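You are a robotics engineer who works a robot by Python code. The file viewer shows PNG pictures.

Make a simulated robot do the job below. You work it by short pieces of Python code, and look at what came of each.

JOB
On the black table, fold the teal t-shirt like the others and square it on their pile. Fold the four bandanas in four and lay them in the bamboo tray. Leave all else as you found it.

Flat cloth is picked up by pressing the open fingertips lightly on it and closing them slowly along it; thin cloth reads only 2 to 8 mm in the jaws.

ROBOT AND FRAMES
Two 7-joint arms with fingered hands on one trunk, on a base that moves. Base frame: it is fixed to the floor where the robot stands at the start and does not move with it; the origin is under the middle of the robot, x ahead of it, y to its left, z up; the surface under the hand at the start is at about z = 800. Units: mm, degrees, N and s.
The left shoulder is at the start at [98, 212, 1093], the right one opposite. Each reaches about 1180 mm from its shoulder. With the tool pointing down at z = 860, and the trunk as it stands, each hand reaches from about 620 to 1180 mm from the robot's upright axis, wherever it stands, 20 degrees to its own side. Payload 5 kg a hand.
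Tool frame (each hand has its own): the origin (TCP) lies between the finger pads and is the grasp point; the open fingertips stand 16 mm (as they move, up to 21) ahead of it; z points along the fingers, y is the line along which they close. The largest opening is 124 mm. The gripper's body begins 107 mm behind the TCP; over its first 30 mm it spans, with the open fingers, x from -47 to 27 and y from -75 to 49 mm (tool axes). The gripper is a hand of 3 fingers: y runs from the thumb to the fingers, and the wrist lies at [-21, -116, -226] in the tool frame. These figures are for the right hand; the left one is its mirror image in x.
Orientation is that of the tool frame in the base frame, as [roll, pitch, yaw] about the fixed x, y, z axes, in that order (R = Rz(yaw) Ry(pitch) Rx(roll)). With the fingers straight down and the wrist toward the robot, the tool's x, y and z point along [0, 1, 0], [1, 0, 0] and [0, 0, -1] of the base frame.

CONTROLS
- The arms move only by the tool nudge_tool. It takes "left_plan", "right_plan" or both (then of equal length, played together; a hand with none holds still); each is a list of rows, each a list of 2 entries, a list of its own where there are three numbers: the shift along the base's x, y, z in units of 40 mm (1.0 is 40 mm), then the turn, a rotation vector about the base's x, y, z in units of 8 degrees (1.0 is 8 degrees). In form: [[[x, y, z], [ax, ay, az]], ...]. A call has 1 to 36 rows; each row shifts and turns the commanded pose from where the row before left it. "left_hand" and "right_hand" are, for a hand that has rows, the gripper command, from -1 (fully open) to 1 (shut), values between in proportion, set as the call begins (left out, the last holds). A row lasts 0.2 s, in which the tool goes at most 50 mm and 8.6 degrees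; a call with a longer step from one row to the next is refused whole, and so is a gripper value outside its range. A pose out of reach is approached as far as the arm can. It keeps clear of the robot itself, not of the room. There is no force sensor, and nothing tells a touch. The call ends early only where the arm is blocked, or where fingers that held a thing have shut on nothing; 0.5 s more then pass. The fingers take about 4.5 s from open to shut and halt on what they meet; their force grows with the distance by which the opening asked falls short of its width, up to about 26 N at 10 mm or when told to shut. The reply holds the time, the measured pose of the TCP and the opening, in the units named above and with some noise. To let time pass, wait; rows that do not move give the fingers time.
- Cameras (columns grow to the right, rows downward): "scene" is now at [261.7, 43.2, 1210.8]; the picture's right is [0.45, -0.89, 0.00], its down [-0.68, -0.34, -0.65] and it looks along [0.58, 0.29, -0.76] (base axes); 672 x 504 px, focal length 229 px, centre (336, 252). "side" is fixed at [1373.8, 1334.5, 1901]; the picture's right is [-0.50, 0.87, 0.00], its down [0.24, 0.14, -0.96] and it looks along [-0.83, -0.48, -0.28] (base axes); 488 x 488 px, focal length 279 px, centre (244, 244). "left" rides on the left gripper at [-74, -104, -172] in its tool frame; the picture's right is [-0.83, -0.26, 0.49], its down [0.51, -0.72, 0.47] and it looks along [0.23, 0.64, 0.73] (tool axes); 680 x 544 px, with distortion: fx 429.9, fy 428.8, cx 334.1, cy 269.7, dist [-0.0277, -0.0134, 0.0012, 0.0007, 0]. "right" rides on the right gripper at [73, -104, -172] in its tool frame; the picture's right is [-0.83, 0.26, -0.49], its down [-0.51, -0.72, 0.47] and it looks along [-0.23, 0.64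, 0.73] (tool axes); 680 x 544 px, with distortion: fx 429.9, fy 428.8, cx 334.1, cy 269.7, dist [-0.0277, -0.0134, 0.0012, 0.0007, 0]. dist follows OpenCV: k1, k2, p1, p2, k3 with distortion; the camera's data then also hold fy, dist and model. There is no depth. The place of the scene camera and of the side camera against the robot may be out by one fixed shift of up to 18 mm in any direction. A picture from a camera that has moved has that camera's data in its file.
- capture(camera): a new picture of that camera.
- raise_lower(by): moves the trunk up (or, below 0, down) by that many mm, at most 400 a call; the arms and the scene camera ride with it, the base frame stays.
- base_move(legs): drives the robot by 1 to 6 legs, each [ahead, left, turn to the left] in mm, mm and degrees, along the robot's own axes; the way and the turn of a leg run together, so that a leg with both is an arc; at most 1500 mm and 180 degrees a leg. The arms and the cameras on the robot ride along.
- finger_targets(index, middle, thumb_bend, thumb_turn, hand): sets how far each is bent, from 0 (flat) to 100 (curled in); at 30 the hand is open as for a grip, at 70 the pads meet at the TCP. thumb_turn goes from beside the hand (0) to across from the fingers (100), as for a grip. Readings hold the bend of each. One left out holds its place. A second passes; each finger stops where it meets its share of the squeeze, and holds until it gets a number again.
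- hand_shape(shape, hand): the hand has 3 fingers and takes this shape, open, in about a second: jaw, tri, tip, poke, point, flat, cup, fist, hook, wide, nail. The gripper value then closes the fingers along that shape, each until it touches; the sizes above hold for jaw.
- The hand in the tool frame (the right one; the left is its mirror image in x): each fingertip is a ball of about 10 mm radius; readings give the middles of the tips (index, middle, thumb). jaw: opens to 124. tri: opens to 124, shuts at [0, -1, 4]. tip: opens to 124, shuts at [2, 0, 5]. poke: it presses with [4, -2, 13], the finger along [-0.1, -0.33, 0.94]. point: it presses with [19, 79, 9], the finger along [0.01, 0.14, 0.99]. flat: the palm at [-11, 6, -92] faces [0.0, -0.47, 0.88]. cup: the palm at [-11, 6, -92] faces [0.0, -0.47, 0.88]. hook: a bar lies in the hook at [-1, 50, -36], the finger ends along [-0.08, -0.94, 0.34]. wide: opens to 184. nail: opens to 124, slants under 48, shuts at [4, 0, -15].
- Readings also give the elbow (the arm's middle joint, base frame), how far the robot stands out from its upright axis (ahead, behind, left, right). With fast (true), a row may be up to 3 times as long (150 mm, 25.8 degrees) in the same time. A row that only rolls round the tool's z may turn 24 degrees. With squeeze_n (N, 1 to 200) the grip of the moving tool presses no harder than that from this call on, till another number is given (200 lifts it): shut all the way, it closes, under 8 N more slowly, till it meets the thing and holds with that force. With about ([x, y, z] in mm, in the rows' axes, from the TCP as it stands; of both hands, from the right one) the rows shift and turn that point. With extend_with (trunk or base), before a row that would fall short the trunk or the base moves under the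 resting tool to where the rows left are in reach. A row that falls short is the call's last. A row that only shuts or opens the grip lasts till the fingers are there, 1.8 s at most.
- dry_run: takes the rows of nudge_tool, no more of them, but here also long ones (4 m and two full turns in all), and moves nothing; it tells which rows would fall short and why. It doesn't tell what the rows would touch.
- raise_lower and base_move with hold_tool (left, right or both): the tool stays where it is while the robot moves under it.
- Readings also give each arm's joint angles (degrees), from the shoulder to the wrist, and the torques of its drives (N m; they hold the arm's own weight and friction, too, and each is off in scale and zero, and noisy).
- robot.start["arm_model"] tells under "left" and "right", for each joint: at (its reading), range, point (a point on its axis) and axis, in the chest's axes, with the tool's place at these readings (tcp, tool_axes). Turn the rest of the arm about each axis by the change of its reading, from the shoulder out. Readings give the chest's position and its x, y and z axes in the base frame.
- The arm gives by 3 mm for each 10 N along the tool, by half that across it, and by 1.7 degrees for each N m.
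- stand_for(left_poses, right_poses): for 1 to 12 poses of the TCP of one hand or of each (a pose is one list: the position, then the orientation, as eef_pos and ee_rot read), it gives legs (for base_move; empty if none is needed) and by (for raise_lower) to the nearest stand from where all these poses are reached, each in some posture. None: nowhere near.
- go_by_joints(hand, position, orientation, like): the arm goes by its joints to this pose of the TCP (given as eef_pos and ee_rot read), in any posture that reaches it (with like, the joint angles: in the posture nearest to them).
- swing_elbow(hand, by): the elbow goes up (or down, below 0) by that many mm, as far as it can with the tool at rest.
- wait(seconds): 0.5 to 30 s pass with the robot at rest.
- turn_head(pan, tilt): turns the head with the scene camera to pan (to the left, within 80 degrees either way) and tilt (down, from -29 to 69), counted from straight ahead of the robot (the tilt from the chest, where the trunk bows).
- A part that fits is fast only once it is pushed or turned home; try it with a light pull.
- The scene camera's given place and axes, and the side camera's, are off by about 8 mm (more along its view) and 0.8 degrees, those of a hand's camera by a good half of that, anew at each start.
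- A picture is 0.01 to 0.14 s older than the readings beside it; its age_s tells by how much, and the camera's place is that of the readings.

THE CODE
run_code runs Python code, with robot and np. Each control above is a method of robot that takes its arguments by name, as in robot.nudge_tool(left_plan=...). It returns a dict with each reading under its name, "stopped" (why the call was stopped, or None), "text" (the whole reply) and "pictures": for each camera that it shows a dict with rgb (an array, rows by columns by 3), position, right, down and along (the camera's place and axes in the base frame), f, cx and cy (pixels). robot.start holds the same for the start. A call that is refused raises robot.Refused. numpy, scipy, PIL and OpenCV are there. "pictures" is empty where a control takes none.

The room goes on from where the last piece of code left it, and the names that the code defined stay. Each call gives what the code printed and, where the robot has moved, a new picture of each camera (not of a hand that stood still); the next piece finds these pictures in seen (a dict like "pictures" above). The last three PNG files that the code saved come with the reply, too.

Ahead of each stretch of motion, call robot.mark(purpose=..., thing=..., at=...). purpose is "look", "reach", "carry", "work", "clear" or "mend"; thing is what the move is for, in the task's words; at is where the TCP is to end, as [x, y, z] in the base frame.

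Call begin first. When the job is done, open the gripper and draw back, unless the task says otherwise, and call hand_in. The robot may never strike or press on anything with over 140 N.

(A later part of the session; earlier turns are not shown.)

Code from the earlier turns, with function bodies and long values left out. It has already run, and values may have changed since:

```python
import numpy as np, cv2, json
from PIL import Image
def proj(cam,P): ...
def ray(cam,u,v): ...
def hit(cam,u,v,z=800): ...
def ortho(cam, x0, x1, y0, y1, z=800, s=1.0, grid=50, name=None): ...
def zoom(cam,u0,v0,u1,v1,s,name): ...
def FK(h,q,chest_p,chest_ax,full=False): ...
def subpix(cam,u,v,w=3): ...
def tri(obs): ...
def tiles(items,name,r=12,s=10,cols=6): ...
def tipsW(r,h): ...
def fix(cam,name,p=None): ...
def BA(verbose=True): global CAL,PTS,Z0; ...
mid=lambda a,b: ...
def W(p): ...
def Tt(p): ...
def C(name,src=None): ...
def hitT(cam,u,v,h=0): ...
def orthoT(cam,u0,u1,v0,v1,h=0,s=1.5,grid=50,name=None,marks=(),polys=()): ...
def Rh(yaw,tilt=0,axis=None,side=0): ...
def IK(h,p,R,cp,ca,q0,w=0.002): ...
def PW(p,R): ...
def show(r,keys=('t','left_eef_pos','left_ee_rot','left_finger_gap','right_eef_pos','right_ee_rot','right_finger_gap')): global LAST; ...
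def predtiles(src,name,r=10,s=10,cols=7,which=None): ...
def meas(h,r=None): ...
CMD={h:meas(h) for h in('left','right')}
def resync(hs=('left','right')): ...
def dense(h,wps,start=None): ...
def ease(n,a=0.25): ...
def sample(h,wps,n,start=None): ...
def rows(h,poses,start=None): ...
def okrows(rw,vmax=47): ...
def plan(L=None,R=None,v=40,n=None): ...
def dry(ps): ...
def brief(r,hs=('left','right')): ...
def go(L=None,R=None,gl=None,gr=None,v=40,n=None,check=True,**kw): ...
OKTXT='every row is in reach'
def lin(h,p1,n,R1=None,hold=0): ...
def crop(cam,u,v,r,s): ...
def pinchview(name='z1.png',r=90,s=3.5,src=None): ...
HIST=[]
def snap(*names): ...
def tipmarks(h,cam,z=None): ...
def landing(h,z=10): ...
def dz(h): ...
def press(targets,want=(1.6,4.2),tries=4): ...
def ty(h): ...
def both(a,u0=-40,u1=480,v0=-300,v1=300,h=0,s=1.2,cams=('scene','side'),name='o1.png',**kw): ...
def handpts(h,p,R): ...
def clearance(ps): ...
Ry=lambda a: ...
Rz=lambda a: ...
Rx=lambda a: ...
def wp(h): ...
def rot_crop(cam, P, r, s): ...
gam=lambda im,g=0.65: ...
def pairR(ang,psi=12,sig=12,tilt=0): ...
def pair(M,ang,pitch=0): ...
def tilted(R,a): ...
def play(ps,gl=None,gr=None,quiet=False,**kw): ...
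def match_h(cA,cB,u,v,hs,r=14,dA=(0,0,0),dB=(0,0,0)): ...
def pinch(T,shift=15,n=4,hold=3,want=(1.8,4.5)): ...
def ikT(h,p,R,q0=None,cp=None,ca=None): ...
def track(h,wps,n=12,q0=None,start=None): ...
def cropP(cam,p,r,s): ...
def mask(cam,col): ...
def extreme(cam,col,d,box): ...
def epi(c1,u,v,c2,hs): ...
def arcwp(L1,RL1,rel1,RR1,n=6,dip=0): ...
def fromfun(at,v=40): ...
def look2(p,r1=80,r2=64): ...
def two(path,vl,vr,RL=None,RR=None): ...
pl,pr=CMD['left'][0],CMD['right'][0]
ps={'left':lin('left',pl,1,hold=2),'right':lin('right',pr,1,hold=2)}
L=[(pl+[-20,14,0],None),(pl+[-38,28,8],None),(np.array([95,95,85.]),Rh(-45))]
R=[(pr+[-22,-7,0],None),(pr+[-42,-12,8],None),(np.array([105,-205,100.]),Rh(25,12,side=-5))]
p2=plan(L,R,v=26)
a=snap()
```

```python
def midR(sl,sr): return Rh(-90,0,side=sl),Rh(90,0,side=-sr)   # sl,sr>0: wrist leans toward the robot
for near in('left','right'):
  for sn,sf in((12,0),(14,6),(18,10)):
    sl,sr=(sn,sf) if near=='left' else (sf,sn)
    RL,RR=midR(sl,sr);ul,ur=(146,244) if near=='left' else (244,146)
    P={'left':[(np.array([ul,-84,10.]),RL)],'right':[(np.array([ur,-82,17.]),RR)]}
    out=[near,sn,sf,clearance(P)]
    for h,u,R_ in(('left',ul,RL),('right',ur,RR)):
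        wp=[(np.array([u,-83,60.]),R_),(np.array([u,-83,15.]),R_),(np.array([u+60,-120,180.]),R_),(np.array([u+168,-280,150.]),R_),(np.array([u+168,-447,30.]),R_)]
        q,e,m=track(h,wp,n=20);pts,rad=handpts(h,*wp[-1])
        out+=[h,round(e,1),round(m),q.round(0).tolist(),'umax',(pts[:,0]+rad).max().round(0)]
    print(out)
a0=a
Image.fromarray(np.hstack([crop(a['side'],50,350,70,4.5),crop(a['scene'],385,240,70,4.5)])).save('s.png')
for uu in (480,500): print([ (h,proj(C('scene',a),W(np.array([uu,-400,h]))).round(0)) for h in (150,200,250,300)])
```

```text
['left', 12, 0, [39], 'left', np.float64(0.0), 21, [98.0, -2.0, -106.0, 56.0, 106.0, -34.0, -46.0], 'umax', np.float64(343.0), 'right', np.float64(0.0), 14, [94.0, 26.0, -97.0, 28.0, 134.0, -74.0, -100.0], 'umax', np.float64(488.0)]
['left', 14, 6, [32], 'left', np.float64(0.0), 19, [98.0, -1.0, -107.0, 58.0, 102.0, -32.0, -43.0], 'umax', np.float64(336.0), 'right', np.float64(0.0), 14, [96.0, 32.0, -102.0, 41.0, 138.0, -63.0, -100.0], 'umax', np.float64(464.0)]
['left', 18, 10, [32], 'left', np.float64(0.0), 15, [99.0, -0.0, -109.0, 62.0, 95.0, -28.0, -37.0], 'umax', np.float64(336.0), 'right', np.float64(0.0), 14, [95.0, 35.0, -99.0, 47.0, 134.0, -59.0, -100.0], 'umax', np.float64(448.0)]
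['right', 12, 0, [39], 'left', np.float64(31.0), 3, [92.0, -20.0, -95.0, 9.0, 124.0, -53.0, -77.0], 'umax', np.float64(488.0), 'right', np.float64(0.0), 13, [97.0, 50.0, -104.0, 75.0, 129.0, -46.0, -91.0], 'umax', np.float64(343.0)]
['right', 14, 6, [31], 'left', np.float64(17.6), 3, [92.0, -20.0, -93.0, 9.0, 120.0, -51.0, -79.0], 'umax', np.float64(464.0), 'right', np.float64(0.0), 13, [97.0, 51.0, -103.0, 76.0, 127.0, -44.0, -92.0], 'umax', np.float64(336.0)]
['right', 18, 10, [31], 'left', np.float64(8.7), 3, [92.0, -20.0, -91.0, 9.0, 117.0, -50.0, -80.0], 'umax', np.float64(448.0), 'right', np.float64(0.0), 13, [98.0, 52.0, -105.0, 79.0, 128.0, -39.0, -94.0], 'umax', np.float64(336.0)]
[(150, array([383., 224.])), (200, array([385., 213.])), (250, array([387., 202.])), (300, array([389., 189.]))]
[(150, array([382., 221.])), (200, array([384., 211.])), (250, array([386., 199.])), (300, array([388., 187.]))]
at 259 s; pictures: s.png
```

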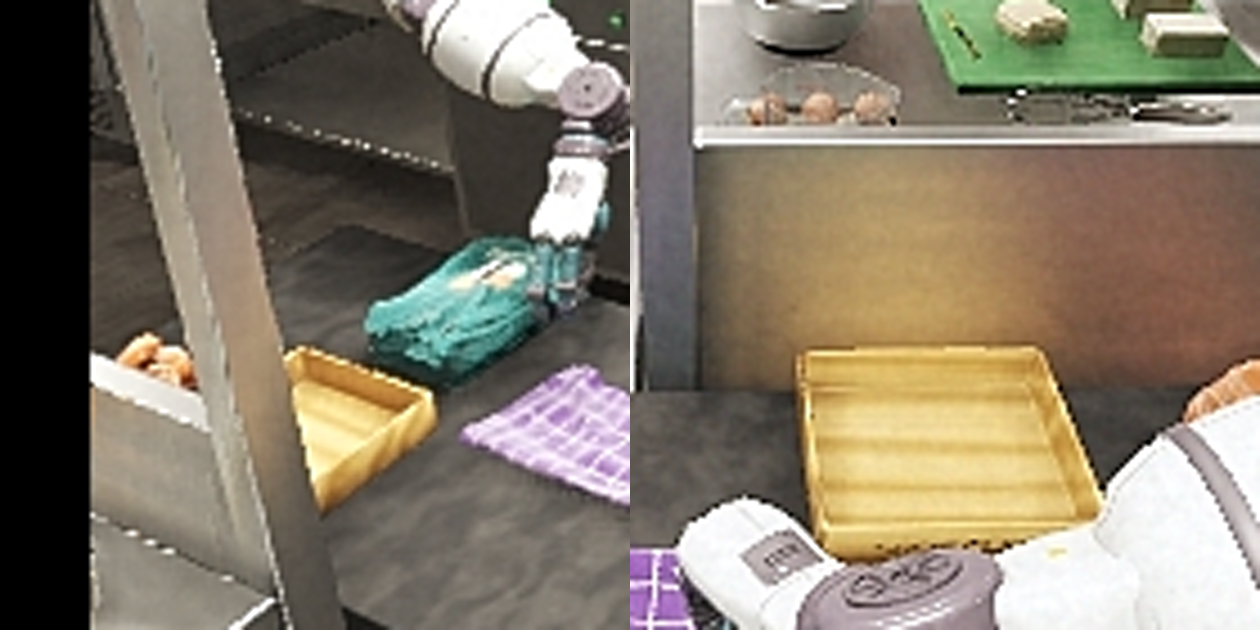

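```python
RL,RR=Rh(-90,1,side=2),Rh(90,1,side=0)
L=[(np.array([115,30,85.]),Rh(-65)),(np.array([142,-60,68.]),Rh(-88,1,side=2)),(np.array([146,-84,42.]),RL)]
R=[(np.array([195,-165,95.]),Rh(60,5)),(np.array([240,-100,75.]),Rh(88,1)),(np.array([244,-82,50.]),RR)]
ps=plan(L,R,v=34);print(len(ps['left']),clearance(ps));assert min(clearance(ps))>10
t=dry(ps);print(t);assert t.lower().startswith(OKTXT)
robot.mark(purpose='reach',thing='purple bandana, middle line',at=list(W(np.array([244,-82,18.]))))
r=play(ps,0.17,0.17)
a=snap('left','right')
Image.fromarray(np.hstack([orthoT(C('left',a),80,320,-260,100,h=0,s=2,grid=20,marks=landing('left')),orthoT(C('right',a),80,320,-260,100,h=8,s=2,grid=20,marks=landing('right'))])).save('o1.png')
```

```text
11 [188, 168, 137, 106, 78, 52, 35, 30, 19, 18, 20]
every row is in reach
left fingertips at the last pose, as now bent (base frame): [[595.0, 93.0, 838.0], [618.0, 96.0, 839.0], [597.0, 132.0, 840.0]]
right fingertips at the last pose, as now bent (base frame): [[685.0, 146.0, 847.0], [709.0, 149.0, 847.0], [699.0, 110.0, 848.0]]
t264.4 left T [145.8 -83.7  41.9] dev [-0.2  0.3 -0.1] [ 0.2  0.1 -0.2] gap 51.0 bend [53.0, 54.0, 54.0, 100.0] tips [[137.9, -119.3, 37.7], [161.0, -119.0, 37.7], [146.1, -46.7, 37.9]] q [104, 44, -113, 103, 109, -33, -50] elb [-59. 367. 462.]
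t264.4 right T [244.1 -81.5  50. ] dev [0.1 0.5 0. ] [-0.  -0.1 -0. ] gap 49.6 bend [54.0, 54.0, 56.0, 100.0] tips [[235.3, -46.3, 45.8], [259.5, -46.0, 45.4], [244.2, -117.2, 45.9]] q [77, 24, -70, 82, 86, -62, -44] elb [ -29. -532.  284.]
at 264 s; pictures: scene, right, left, side, o1.png
```

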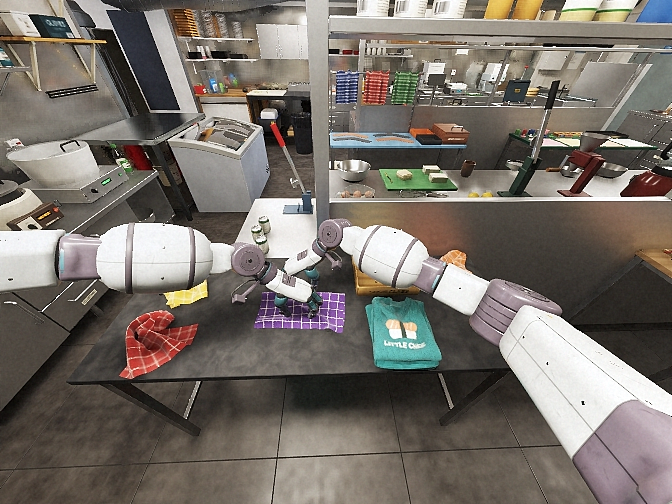

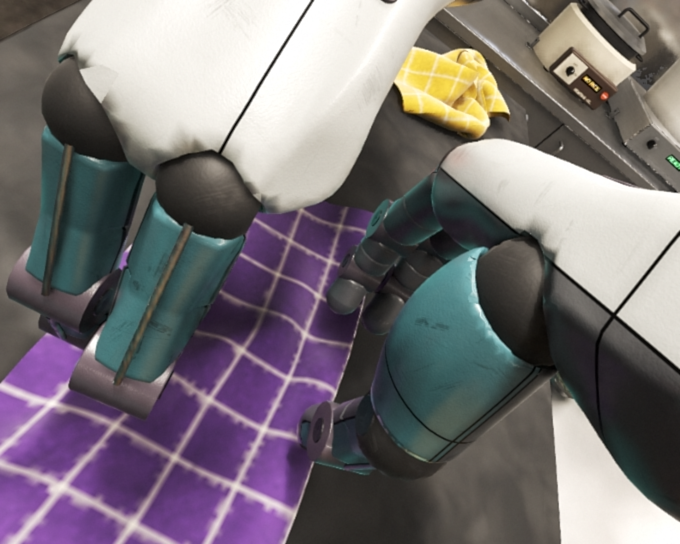

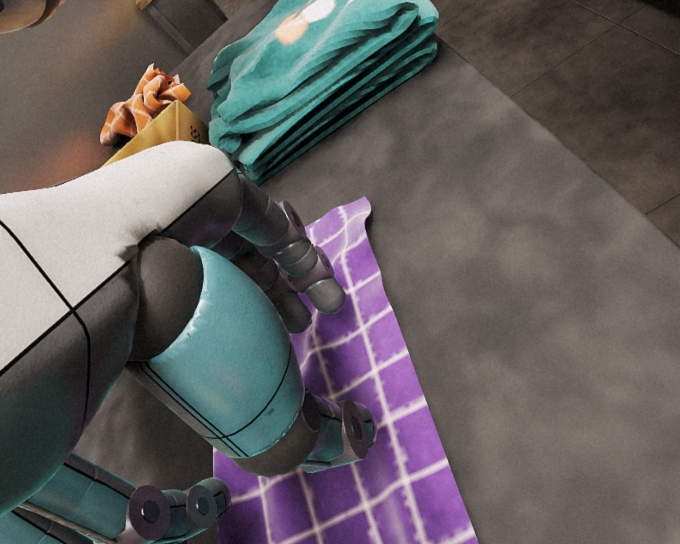

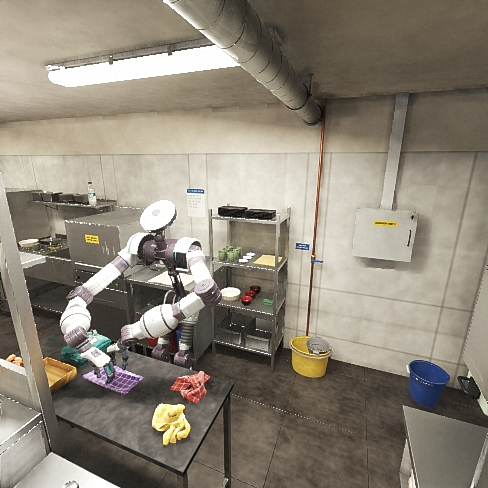

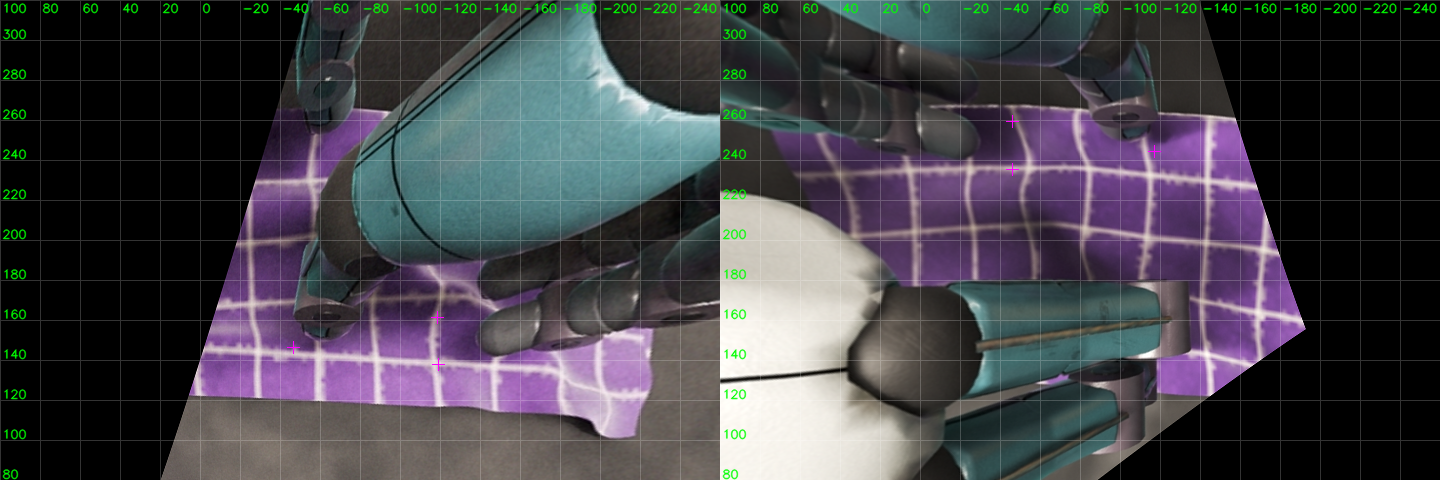

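```python
r=pinch({'left':(np.array([145,-86,9.5]),RL,0),'right':(np.array([242,-83,17.]),RR,0)},shift=0,n=1,hold=3,want=(2.2,5.5))
a=snap('left','right')
Image.fromarray(np.hstack([crop(a['left'],365,370,130,2.6),crop(a['right'],315,370,130,2.6)])).save('h.png')
```

```text
{'left': (np.float64(9.5), np.float64(2.4)), 'right': (np.float64(17.0), np.float64(1.9))}
{'left': (np.float64(9.5), np.float64(2.9)), 'right': (np.float64(16.1), np.float64(2.5))}
t266.5 left T [145.6 -85.8  12.4] dev [0.6 0.2 2.9] [ 0.3 -0.1  0. ] gap 50.0 bend [54.0, 54.0, 55.0, 100.0] tips [[137.0, -120.8, 7.2], [161.0, -121.0, 8.2], [146.0, -49.2, 7.2]] q [101, 43, -113, 101, 107, -32, -50] elb [-56. 360. 443.]
t266.5 right T [241.7 -82.8  18.6] dev [-0.3  0.2  2.5] [-0.2 -0.3 -0.1] gap 51.7 bend [54.0, 54.0, 53.0, 100.0] tips [[232.9, -47.6, 14.2], [257.1, -47.3, 14.0], [241.7, -118.5, 14.6]] q [75, 24, -70, 80, 85, -60, -46] elb [ -37. -528.  270.]
t269.9 left T [145.1 -86.2  12.5] dev [ 0.1 -0.2  3. ] [-0.1 -0.1 -0.1] gap 0.0 bend [69.0, 71.0, 70.0, 100.0] tips [[136.4, -89.9, 7.1], [160.5, -90.5, 7.8], [146.0, -73.8, 7.9]] q [100, 44, -113, 101, 108, -32, -51] elb [-57. 360. 442.]
t269.9 right T [241.4 -82.1  19.8] dev [-0.6  0.9  3.7] [ 0.1 -0.3 -0.1] gap 0.0 bend [69.0, 70.0, 70.0, 100.0] tips [[230.4, -76.2, 14.1], [255.9, -74.8, 14.6], [240.5, -95.2, 14.8]] q [75, 24, -70, 80, 85, -60, -46] elb [ -36. -528.  269.]
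at 270 s; pictures: scene, right, left, side, h.png
```

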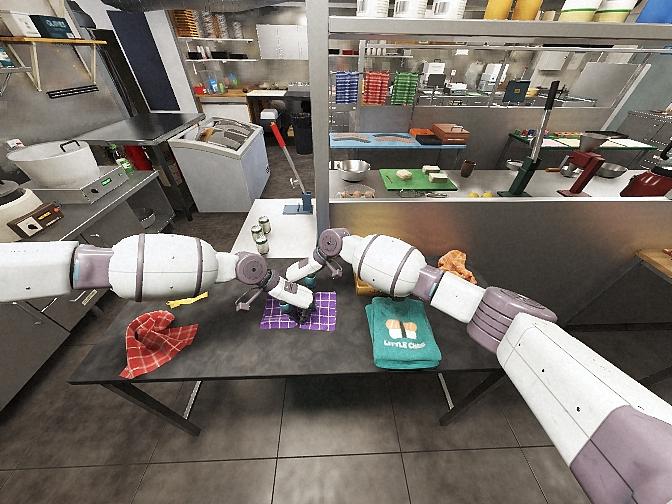

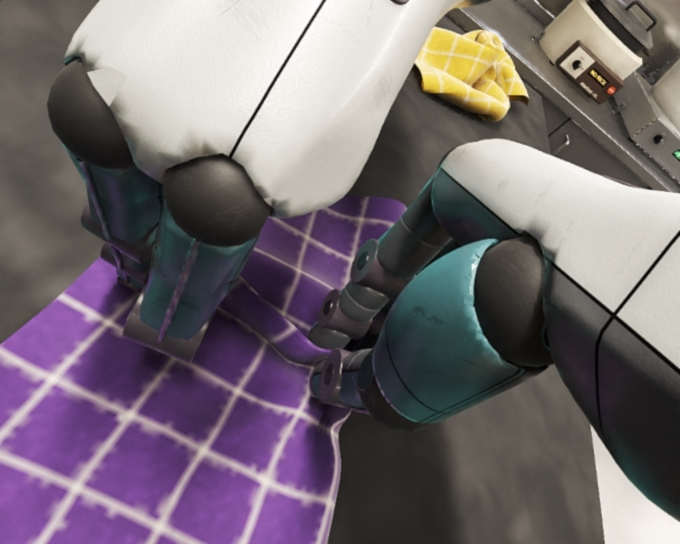

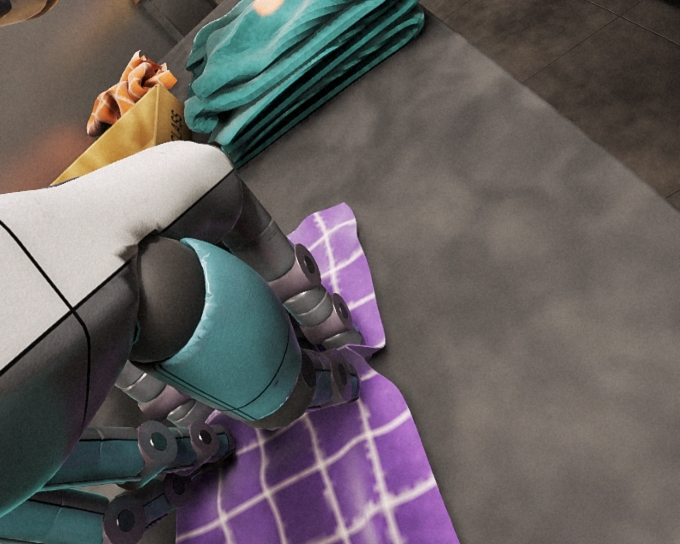

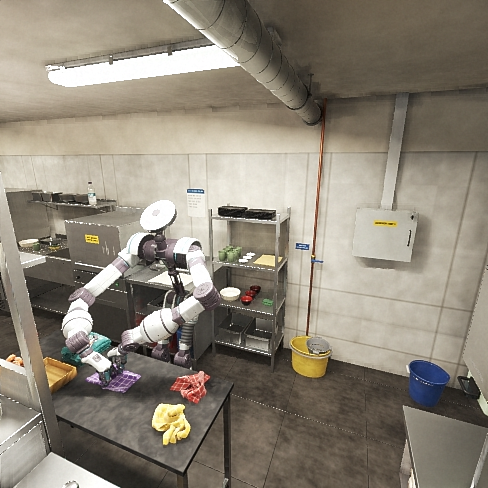

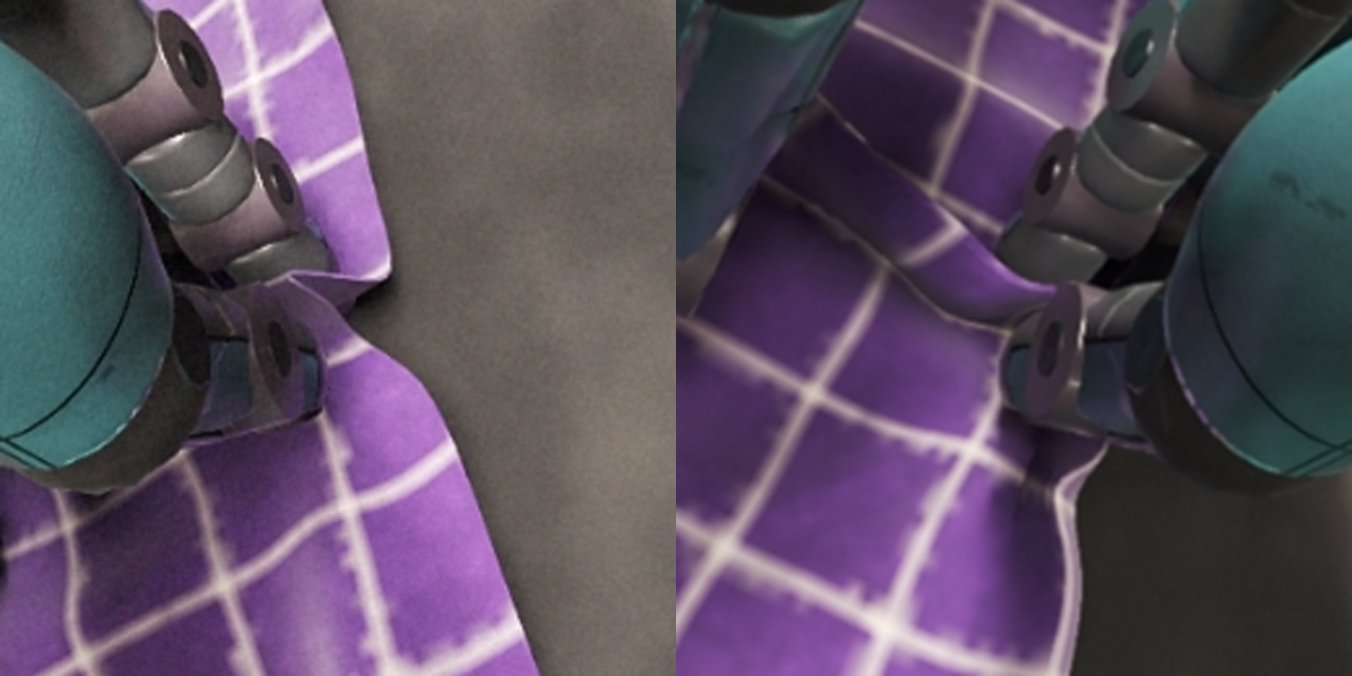

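```python
def pairwp(path,du=97,dl=(0,-3,-6),RL=None,RR=None):
    # path: (u of the far hand, v, h) for the right hand; the left is du nearer
    L=[(np.array([u-du,v,h],float)+dl,RL) for u,v,h in path];R=[(np.array([u,v,h],float),RR) for u,v,h in path]
    return L,R
RLc,RRc=Rh(-90,0,side=10),Rh(90,0,side=-6)
L,R=pairwp([(243,-83,70),(270,-100,140),(330,-140,182)],RL=RLc,RR=RRc)
ps=plan(L,R,v=28);print(len(ps['left']),clearance(ps));assert min(clearance(ps))>10
t=dry(ps);assert t.lower().startswith(OKTXT),t
robot.mark(purpose='work',thing='second fold of the purple bandana',at=list(W(R[-1][0])))
r=play(ps)
a=snap()
print(look2([270,-140,100],55,40))
```

```text
11 [19, 21, 23, 23, 23, 23, 23, 23, 23, 23, 23]
t272.5 left T [ 233.6 -142.9  177. ] dev [0.6 0.1 1. ] [ 0.   0.2 -0.2] gap 0.0 bend [69.0, 71.0, 70.0, 100.0] tips [[225.7, -146.5, 170.5], [249.3, -147.0, 175.4], [235.1, -130.4, 172.8]] q [114, 38, -110, 100, 108, -37, -43] elb [-22. 324. 532.]
t272.5 right T [ 330.  -139.   182.8] dev [-0.   1.   0.8] [ 0.1 -0.1 -0.1] gap 0.0 bend [68.0, 70.0, 70.0, 100.0] tips [[319.8, -133.9, 176.2], [344.9, -131.9, 179.0], [329.5, -152.2, 178.0]] q [87, 26, -66, 78, 90, -68, -48] elb [  -1. -548.  356.]
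((261, 217), (50, 327))
at 274 s; pictures: scene, right, left, side, s.png
```

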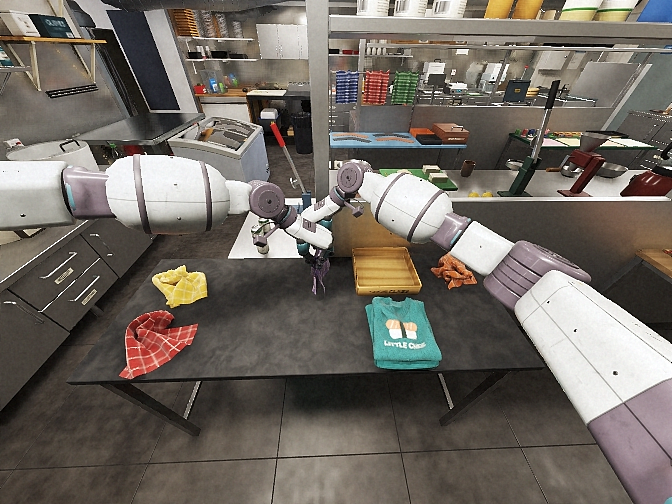

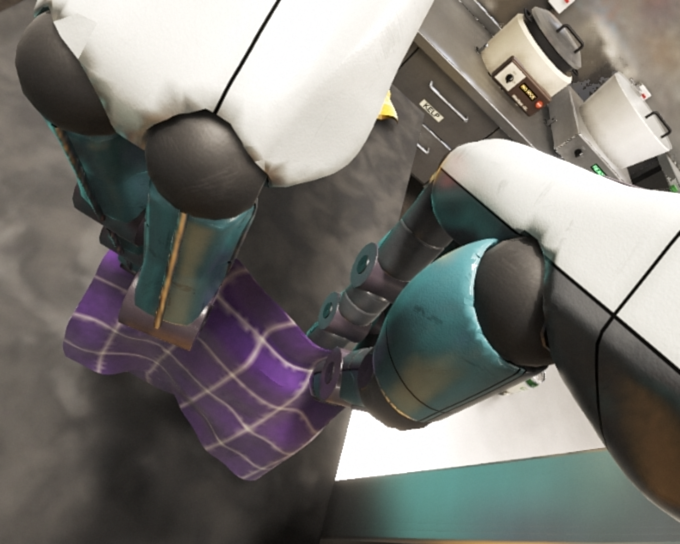

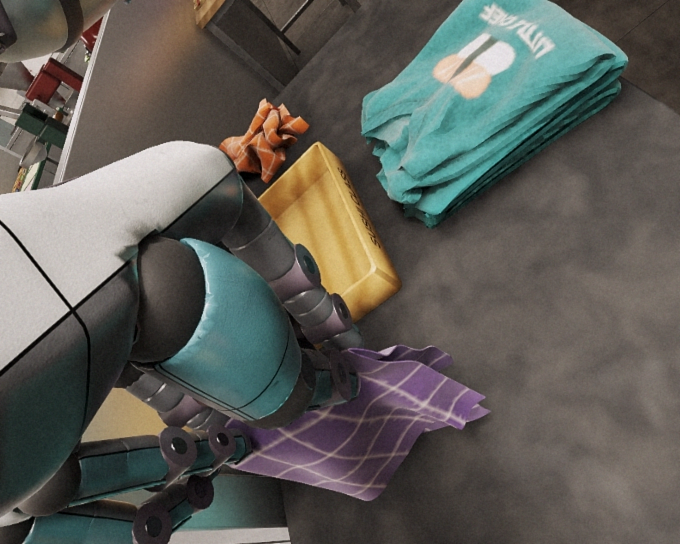

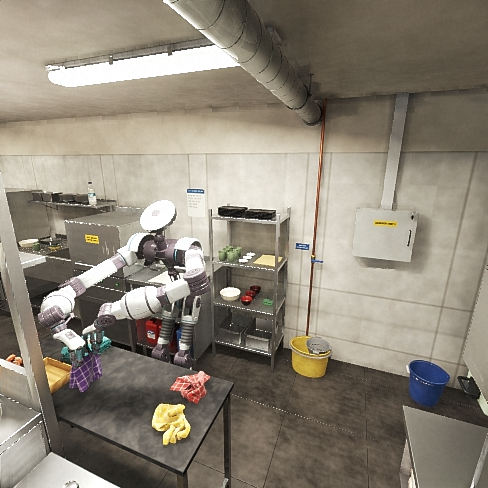

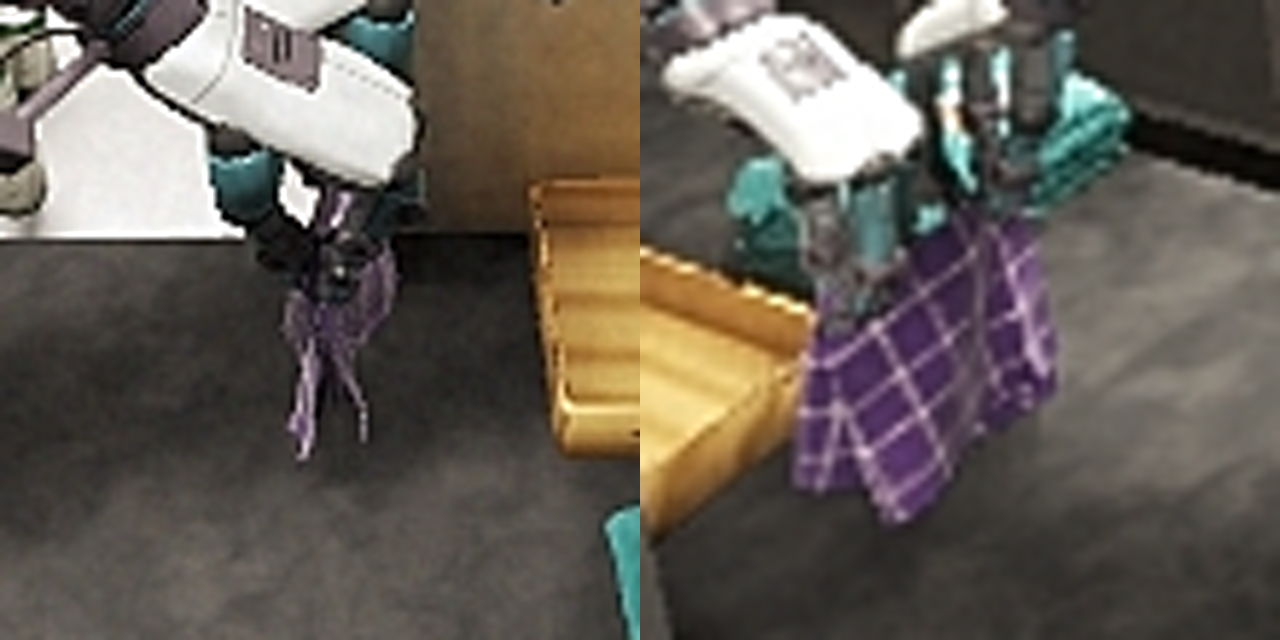

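```python
L,R=pairwp([(385,-212,163),(404,-280,138),(405,-345,112),(405,-402,74),(405,-448,43)])
ps=plan(L,R,v=30);print(len(ps['left']),clearance(ps));assert min(clearance(ps))>10
t=dry(ps);assert t.lower().startswith(OKTXT),t
robot.mark(purpose='carry',thing='folded purple bandana into the bamboo tray',at=list(W(R[-1][0])))
r=play(ps)
a=snap()
print(look2([360,-390,40],45,30))
Image.fromarray(np.hstack([orthoT(C('scene',a),220,500,-540,-240,h=15,s=2),orthoT(C('left',a),220,500,-540,-240,h=12,s=2),orthoT(C('right',a),220,500,-540,-240,h=20,s=2)])).save('o1.png')
```

```text
16 [23, 23, 23, 23, 23, 23, 23, 23, 23, 23, 23, 23, 23, 23, 23, 23]
t277.2 left T [ 307.9 -451.1   38.3] dev [-0.1 -0.1  1.3] [ 0.   0.1 -0.2] gap 0.0 bend [69.0, 71.0, 70.0, 100.0] tips [[300.0, -454.6, 31.7], [323.6, -454.3, 37.2], [309.4, -438.6, 34.1]] q [98, -2, -107, 56, 109, -35, -47] elb [ 46.   4. 412.]
t277.2 right T [ 404.7 -447.3   43.7] dev [-0.3  0.7  0.7] [ 0.2 -0.1 -0. ] gap 0.0 bend [69.0, 70.0, 70.0, 100.0] tips [[394.5, -442.1, 37.1], [419.6, -440.1, 39.9], [404.3, -460.5, 38.9]] q [81, 32, -58, 45, 100, -75, -91] elb [ -36. -596.  332.]
((337, 220), (11, 346))
at 278 s; pictures: scene, right, left, side, s.png, o1.png
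```

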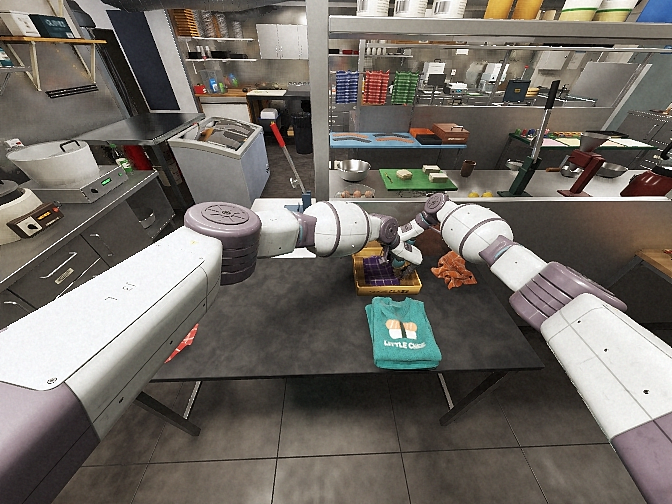

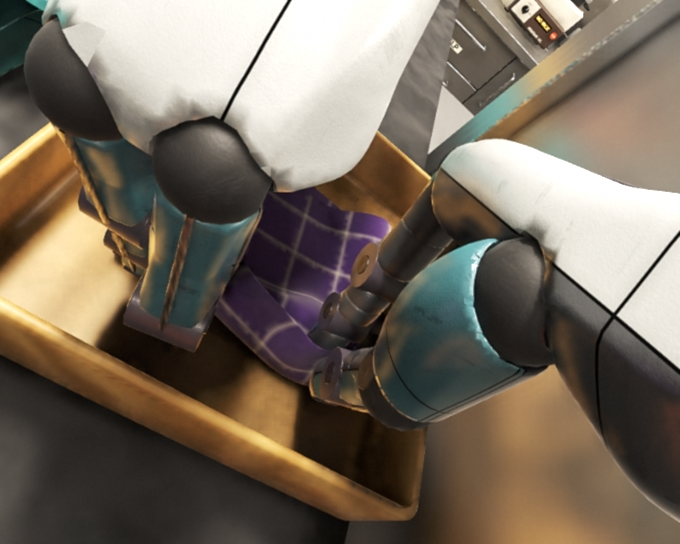

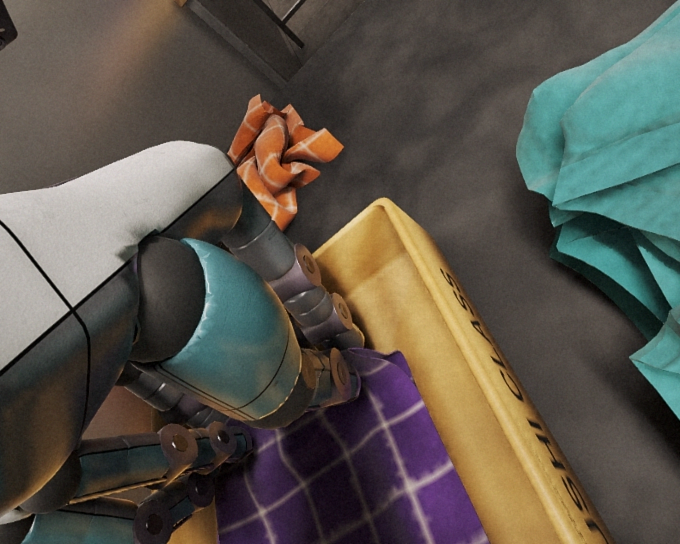

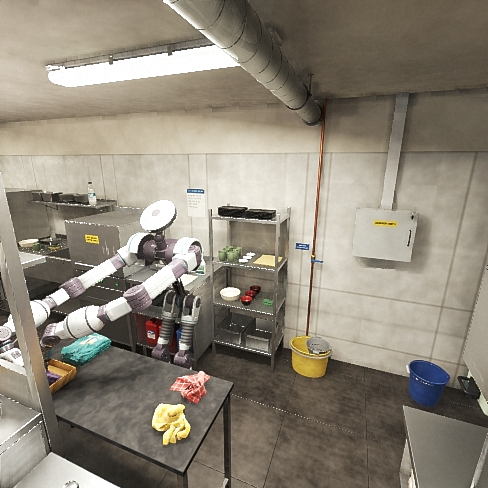

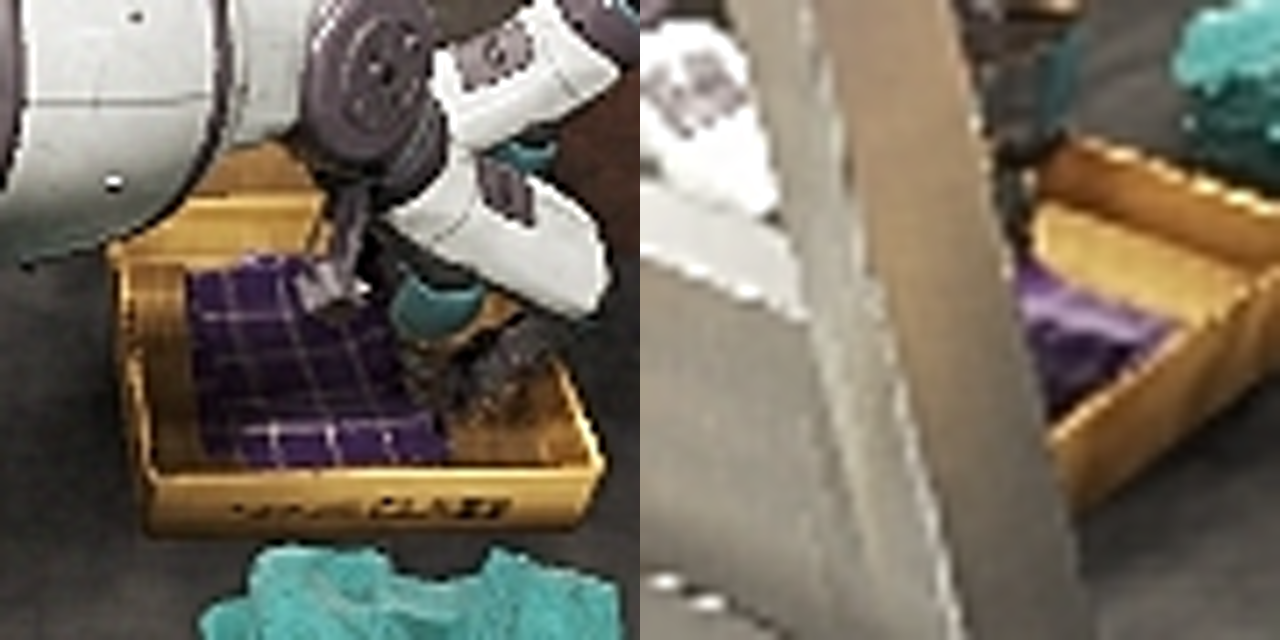

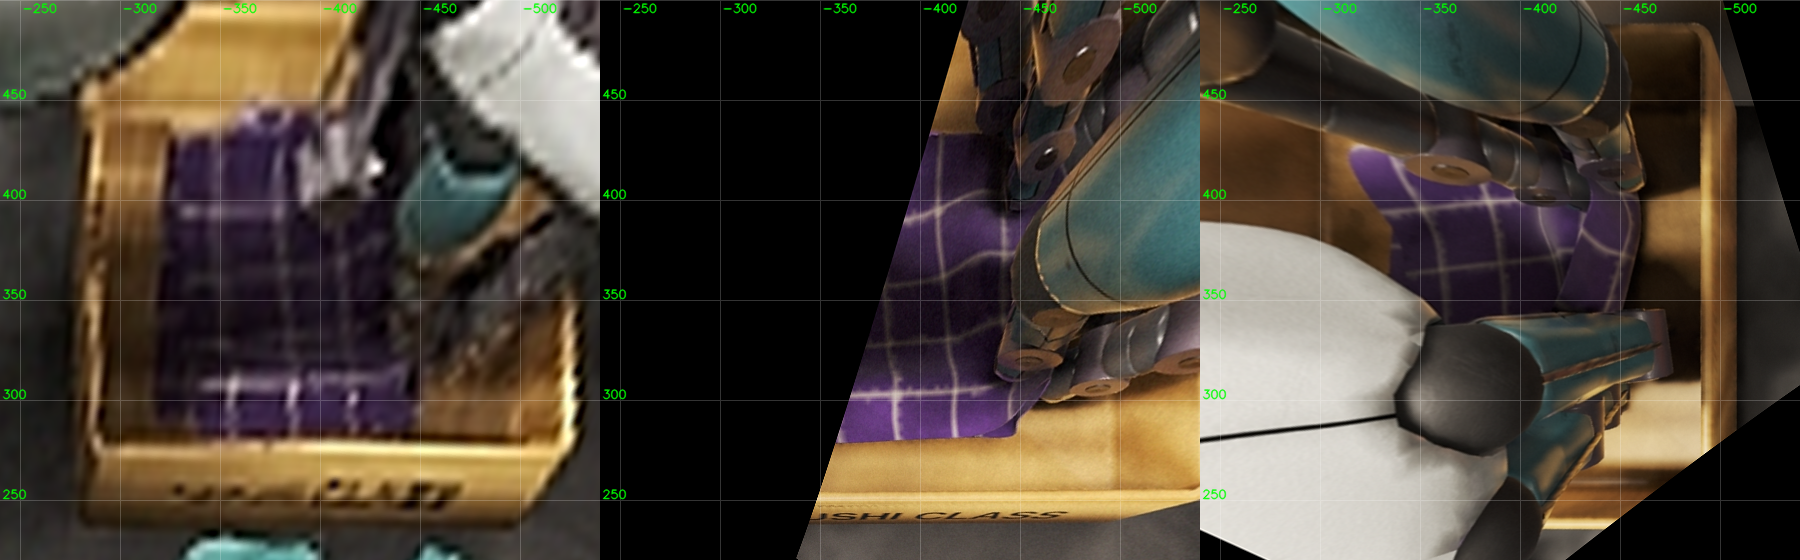

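```python
ims=[];OR=[]
for k,hh in enumerate(HIST):
    for n in('left','right'):
        if n in hh:
            c=fix(hh[n],n);uv=proj(c,W(np.array([345,-645,15.])))
            d=np.linalg.norm(np.array(c['position'])-W(np.array([345,-645,15.])))
            if 20<uv[0]<660 and 20<uv[1]<524 and (W(np.array([345,-645,15.]))-np.array(c['position']))@np.array(c['along'])>0:
                m=mask(c,'orange');rr=int(430*110/d);x,y=int(uv[0]),int(uv[1])
                fr=m[max(0,y-rr):y+rr,max(0,x-rr):x+rr].sum()/rr**2
                if fr>0.45: OR.append((k,n,round(d),round(fr,2)))
print(OR)
sel=OR[-12:]
for k,n,d,fr in sel:
    c=fix(HIST[k][n],n);uv=proj(c,W(np.array([345,-645,15.])));rr=int(430*120/d)
    im=cv2.resize(crop(c,uv[0],uv[1],rr,1),(420,420),interpolation=cv2.INTER_CUBIC);cv2.putText(im,f'{k} {n}',(5,15),0,.5,(0,255,0),1);ims.append(im)
while len(ims)%4: ims.append(ims[0]*0)
Image.fromarray(np.vstack([np.hstack(ims[i:i+4]) for i in range(0,len(ims),4)])).save('h.png')
```

```text
[(3, 'left', 772, np.float64(0.66)), (4, 'left', 800, np.float64(0.46)), (5, 'left', 767, np.float64(0.53)), (7, 'left', 788, np.float64(0.49)), (27, 'left', 573, np.float64(0.81)), (27, 'right', 440, np.float64(0.72)), (32, 'left', 567, np.float64(0.48)), (32, 'right', 473, np.float64(0.62)), (33, 'right', 407, np.float64(0.58)), (35, 'left', 748, np.float64(0.76)), (35, 'right', 407, np.float64(0.58)), (36, 'left', 517, np.float64(0.73)), (37, 'left', 443, np.float64(0.57)), (39, 'left', 446, np.float64(0.62)), (40, 'left', 433, np.float64(0.57)), (41, 'left', 429, np.float64(0.56)), (42, 'left', 425, np.float64(0.57)), (47, 'right', 454, np.float64(0.67)), (48, 'right', 454, np.float64(0.68)), (53, 'right', 778, np.float64(1.26)), (60, 'left', 752, np.float64(0.59)), (61, 'left',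 743, np.float64(0.59)), (62, 'left', 720, np.float64(0.75)), (63, 'left', 377, np.float64(0.55))]
at 278 s; pictures: h.png
```

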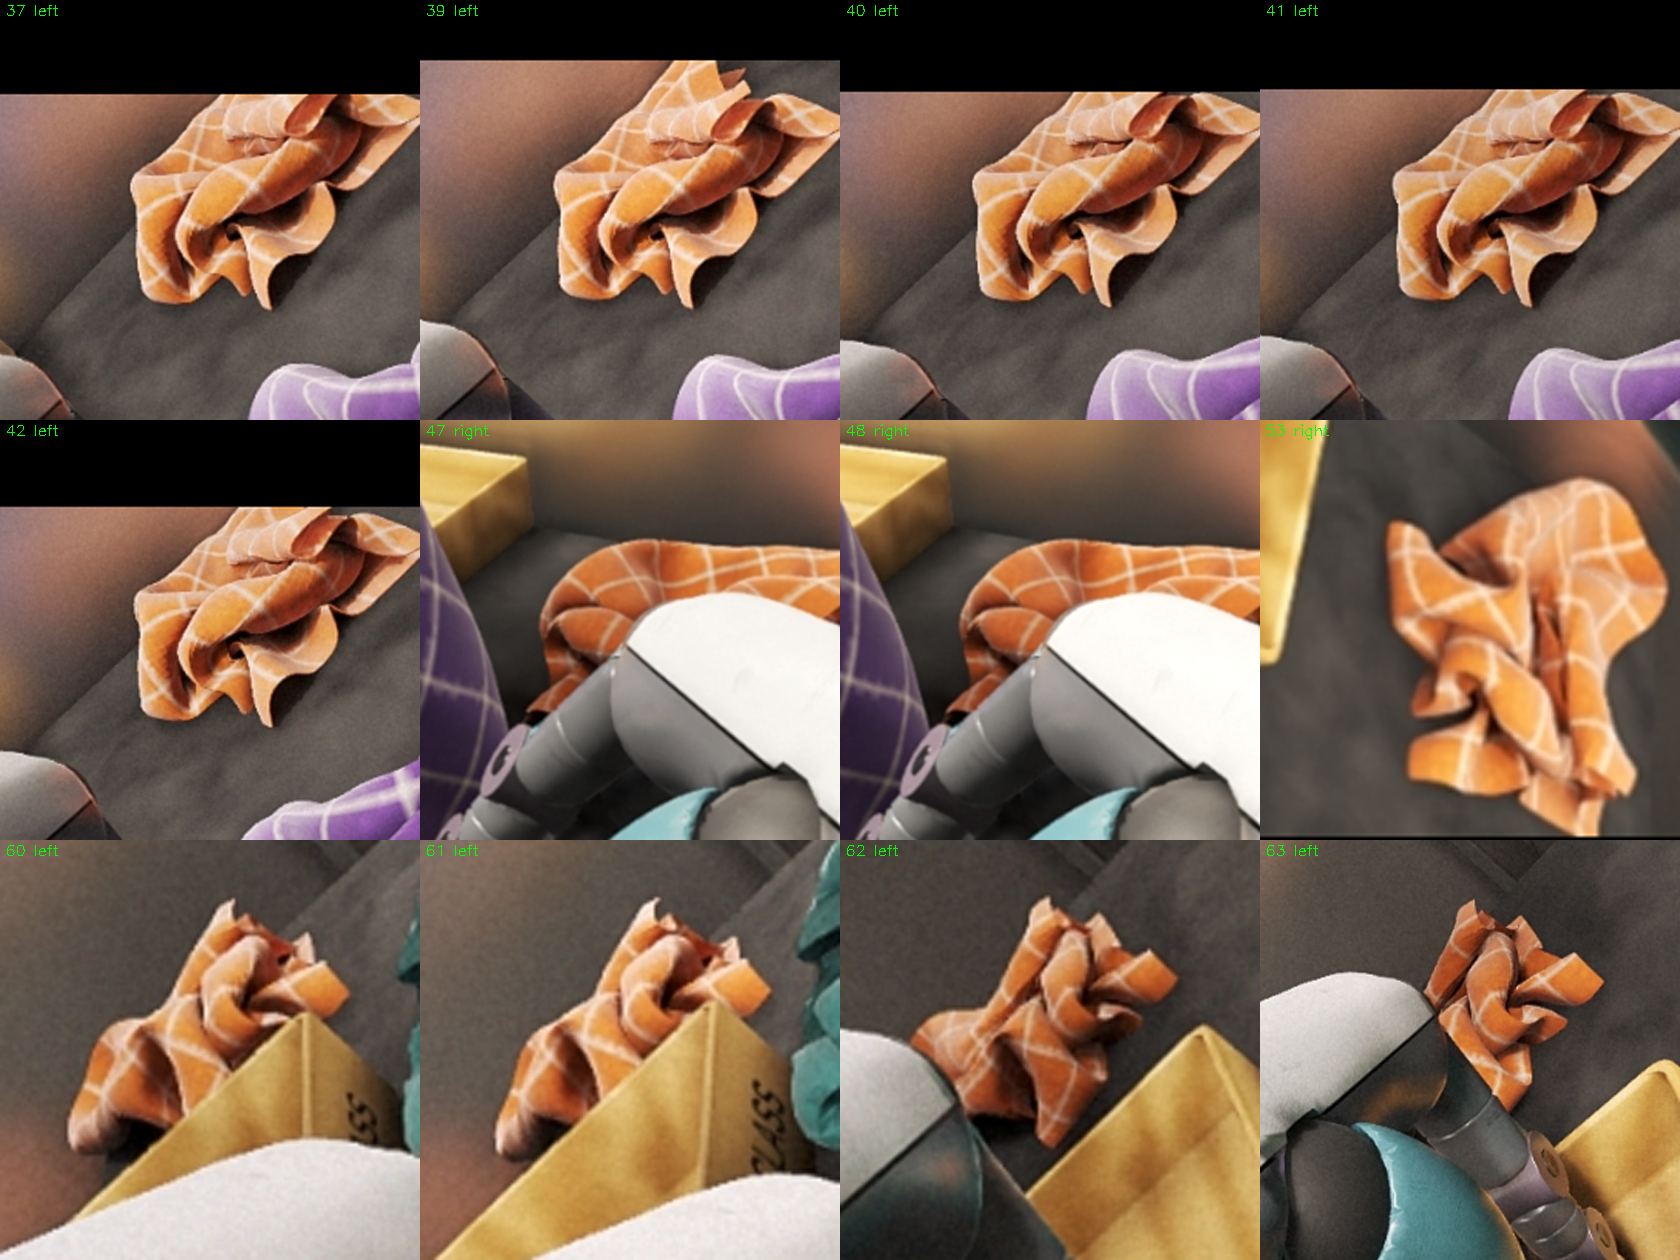

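```python
c63=fix(HIST[63]['left'],'left');c53=fix(HIST[53]['right'],'right');c62=fix(HIST[62]['left'],'left')
Image.fromarray(np.hstack([gam(crop(c63,285,160,80,5),0.8) if True else 0,crop(c53,550,487,60,6.6667)[:800,:800]])).save('h.png')
Image.fromarray(np.hstack([orthoT(c63,220,460,-780,-520,h=10,s=2.4,grid=20),orthoT(c53,220,460,-780,-520,h=18,s=2.4,grid=20),orthoT(C('scene',a),220,460,-780,-520,h=15,s=2.4,grid=20)])).save('o1.png')
```

```text
at 278 s; pictures: h.png, o1.png
```

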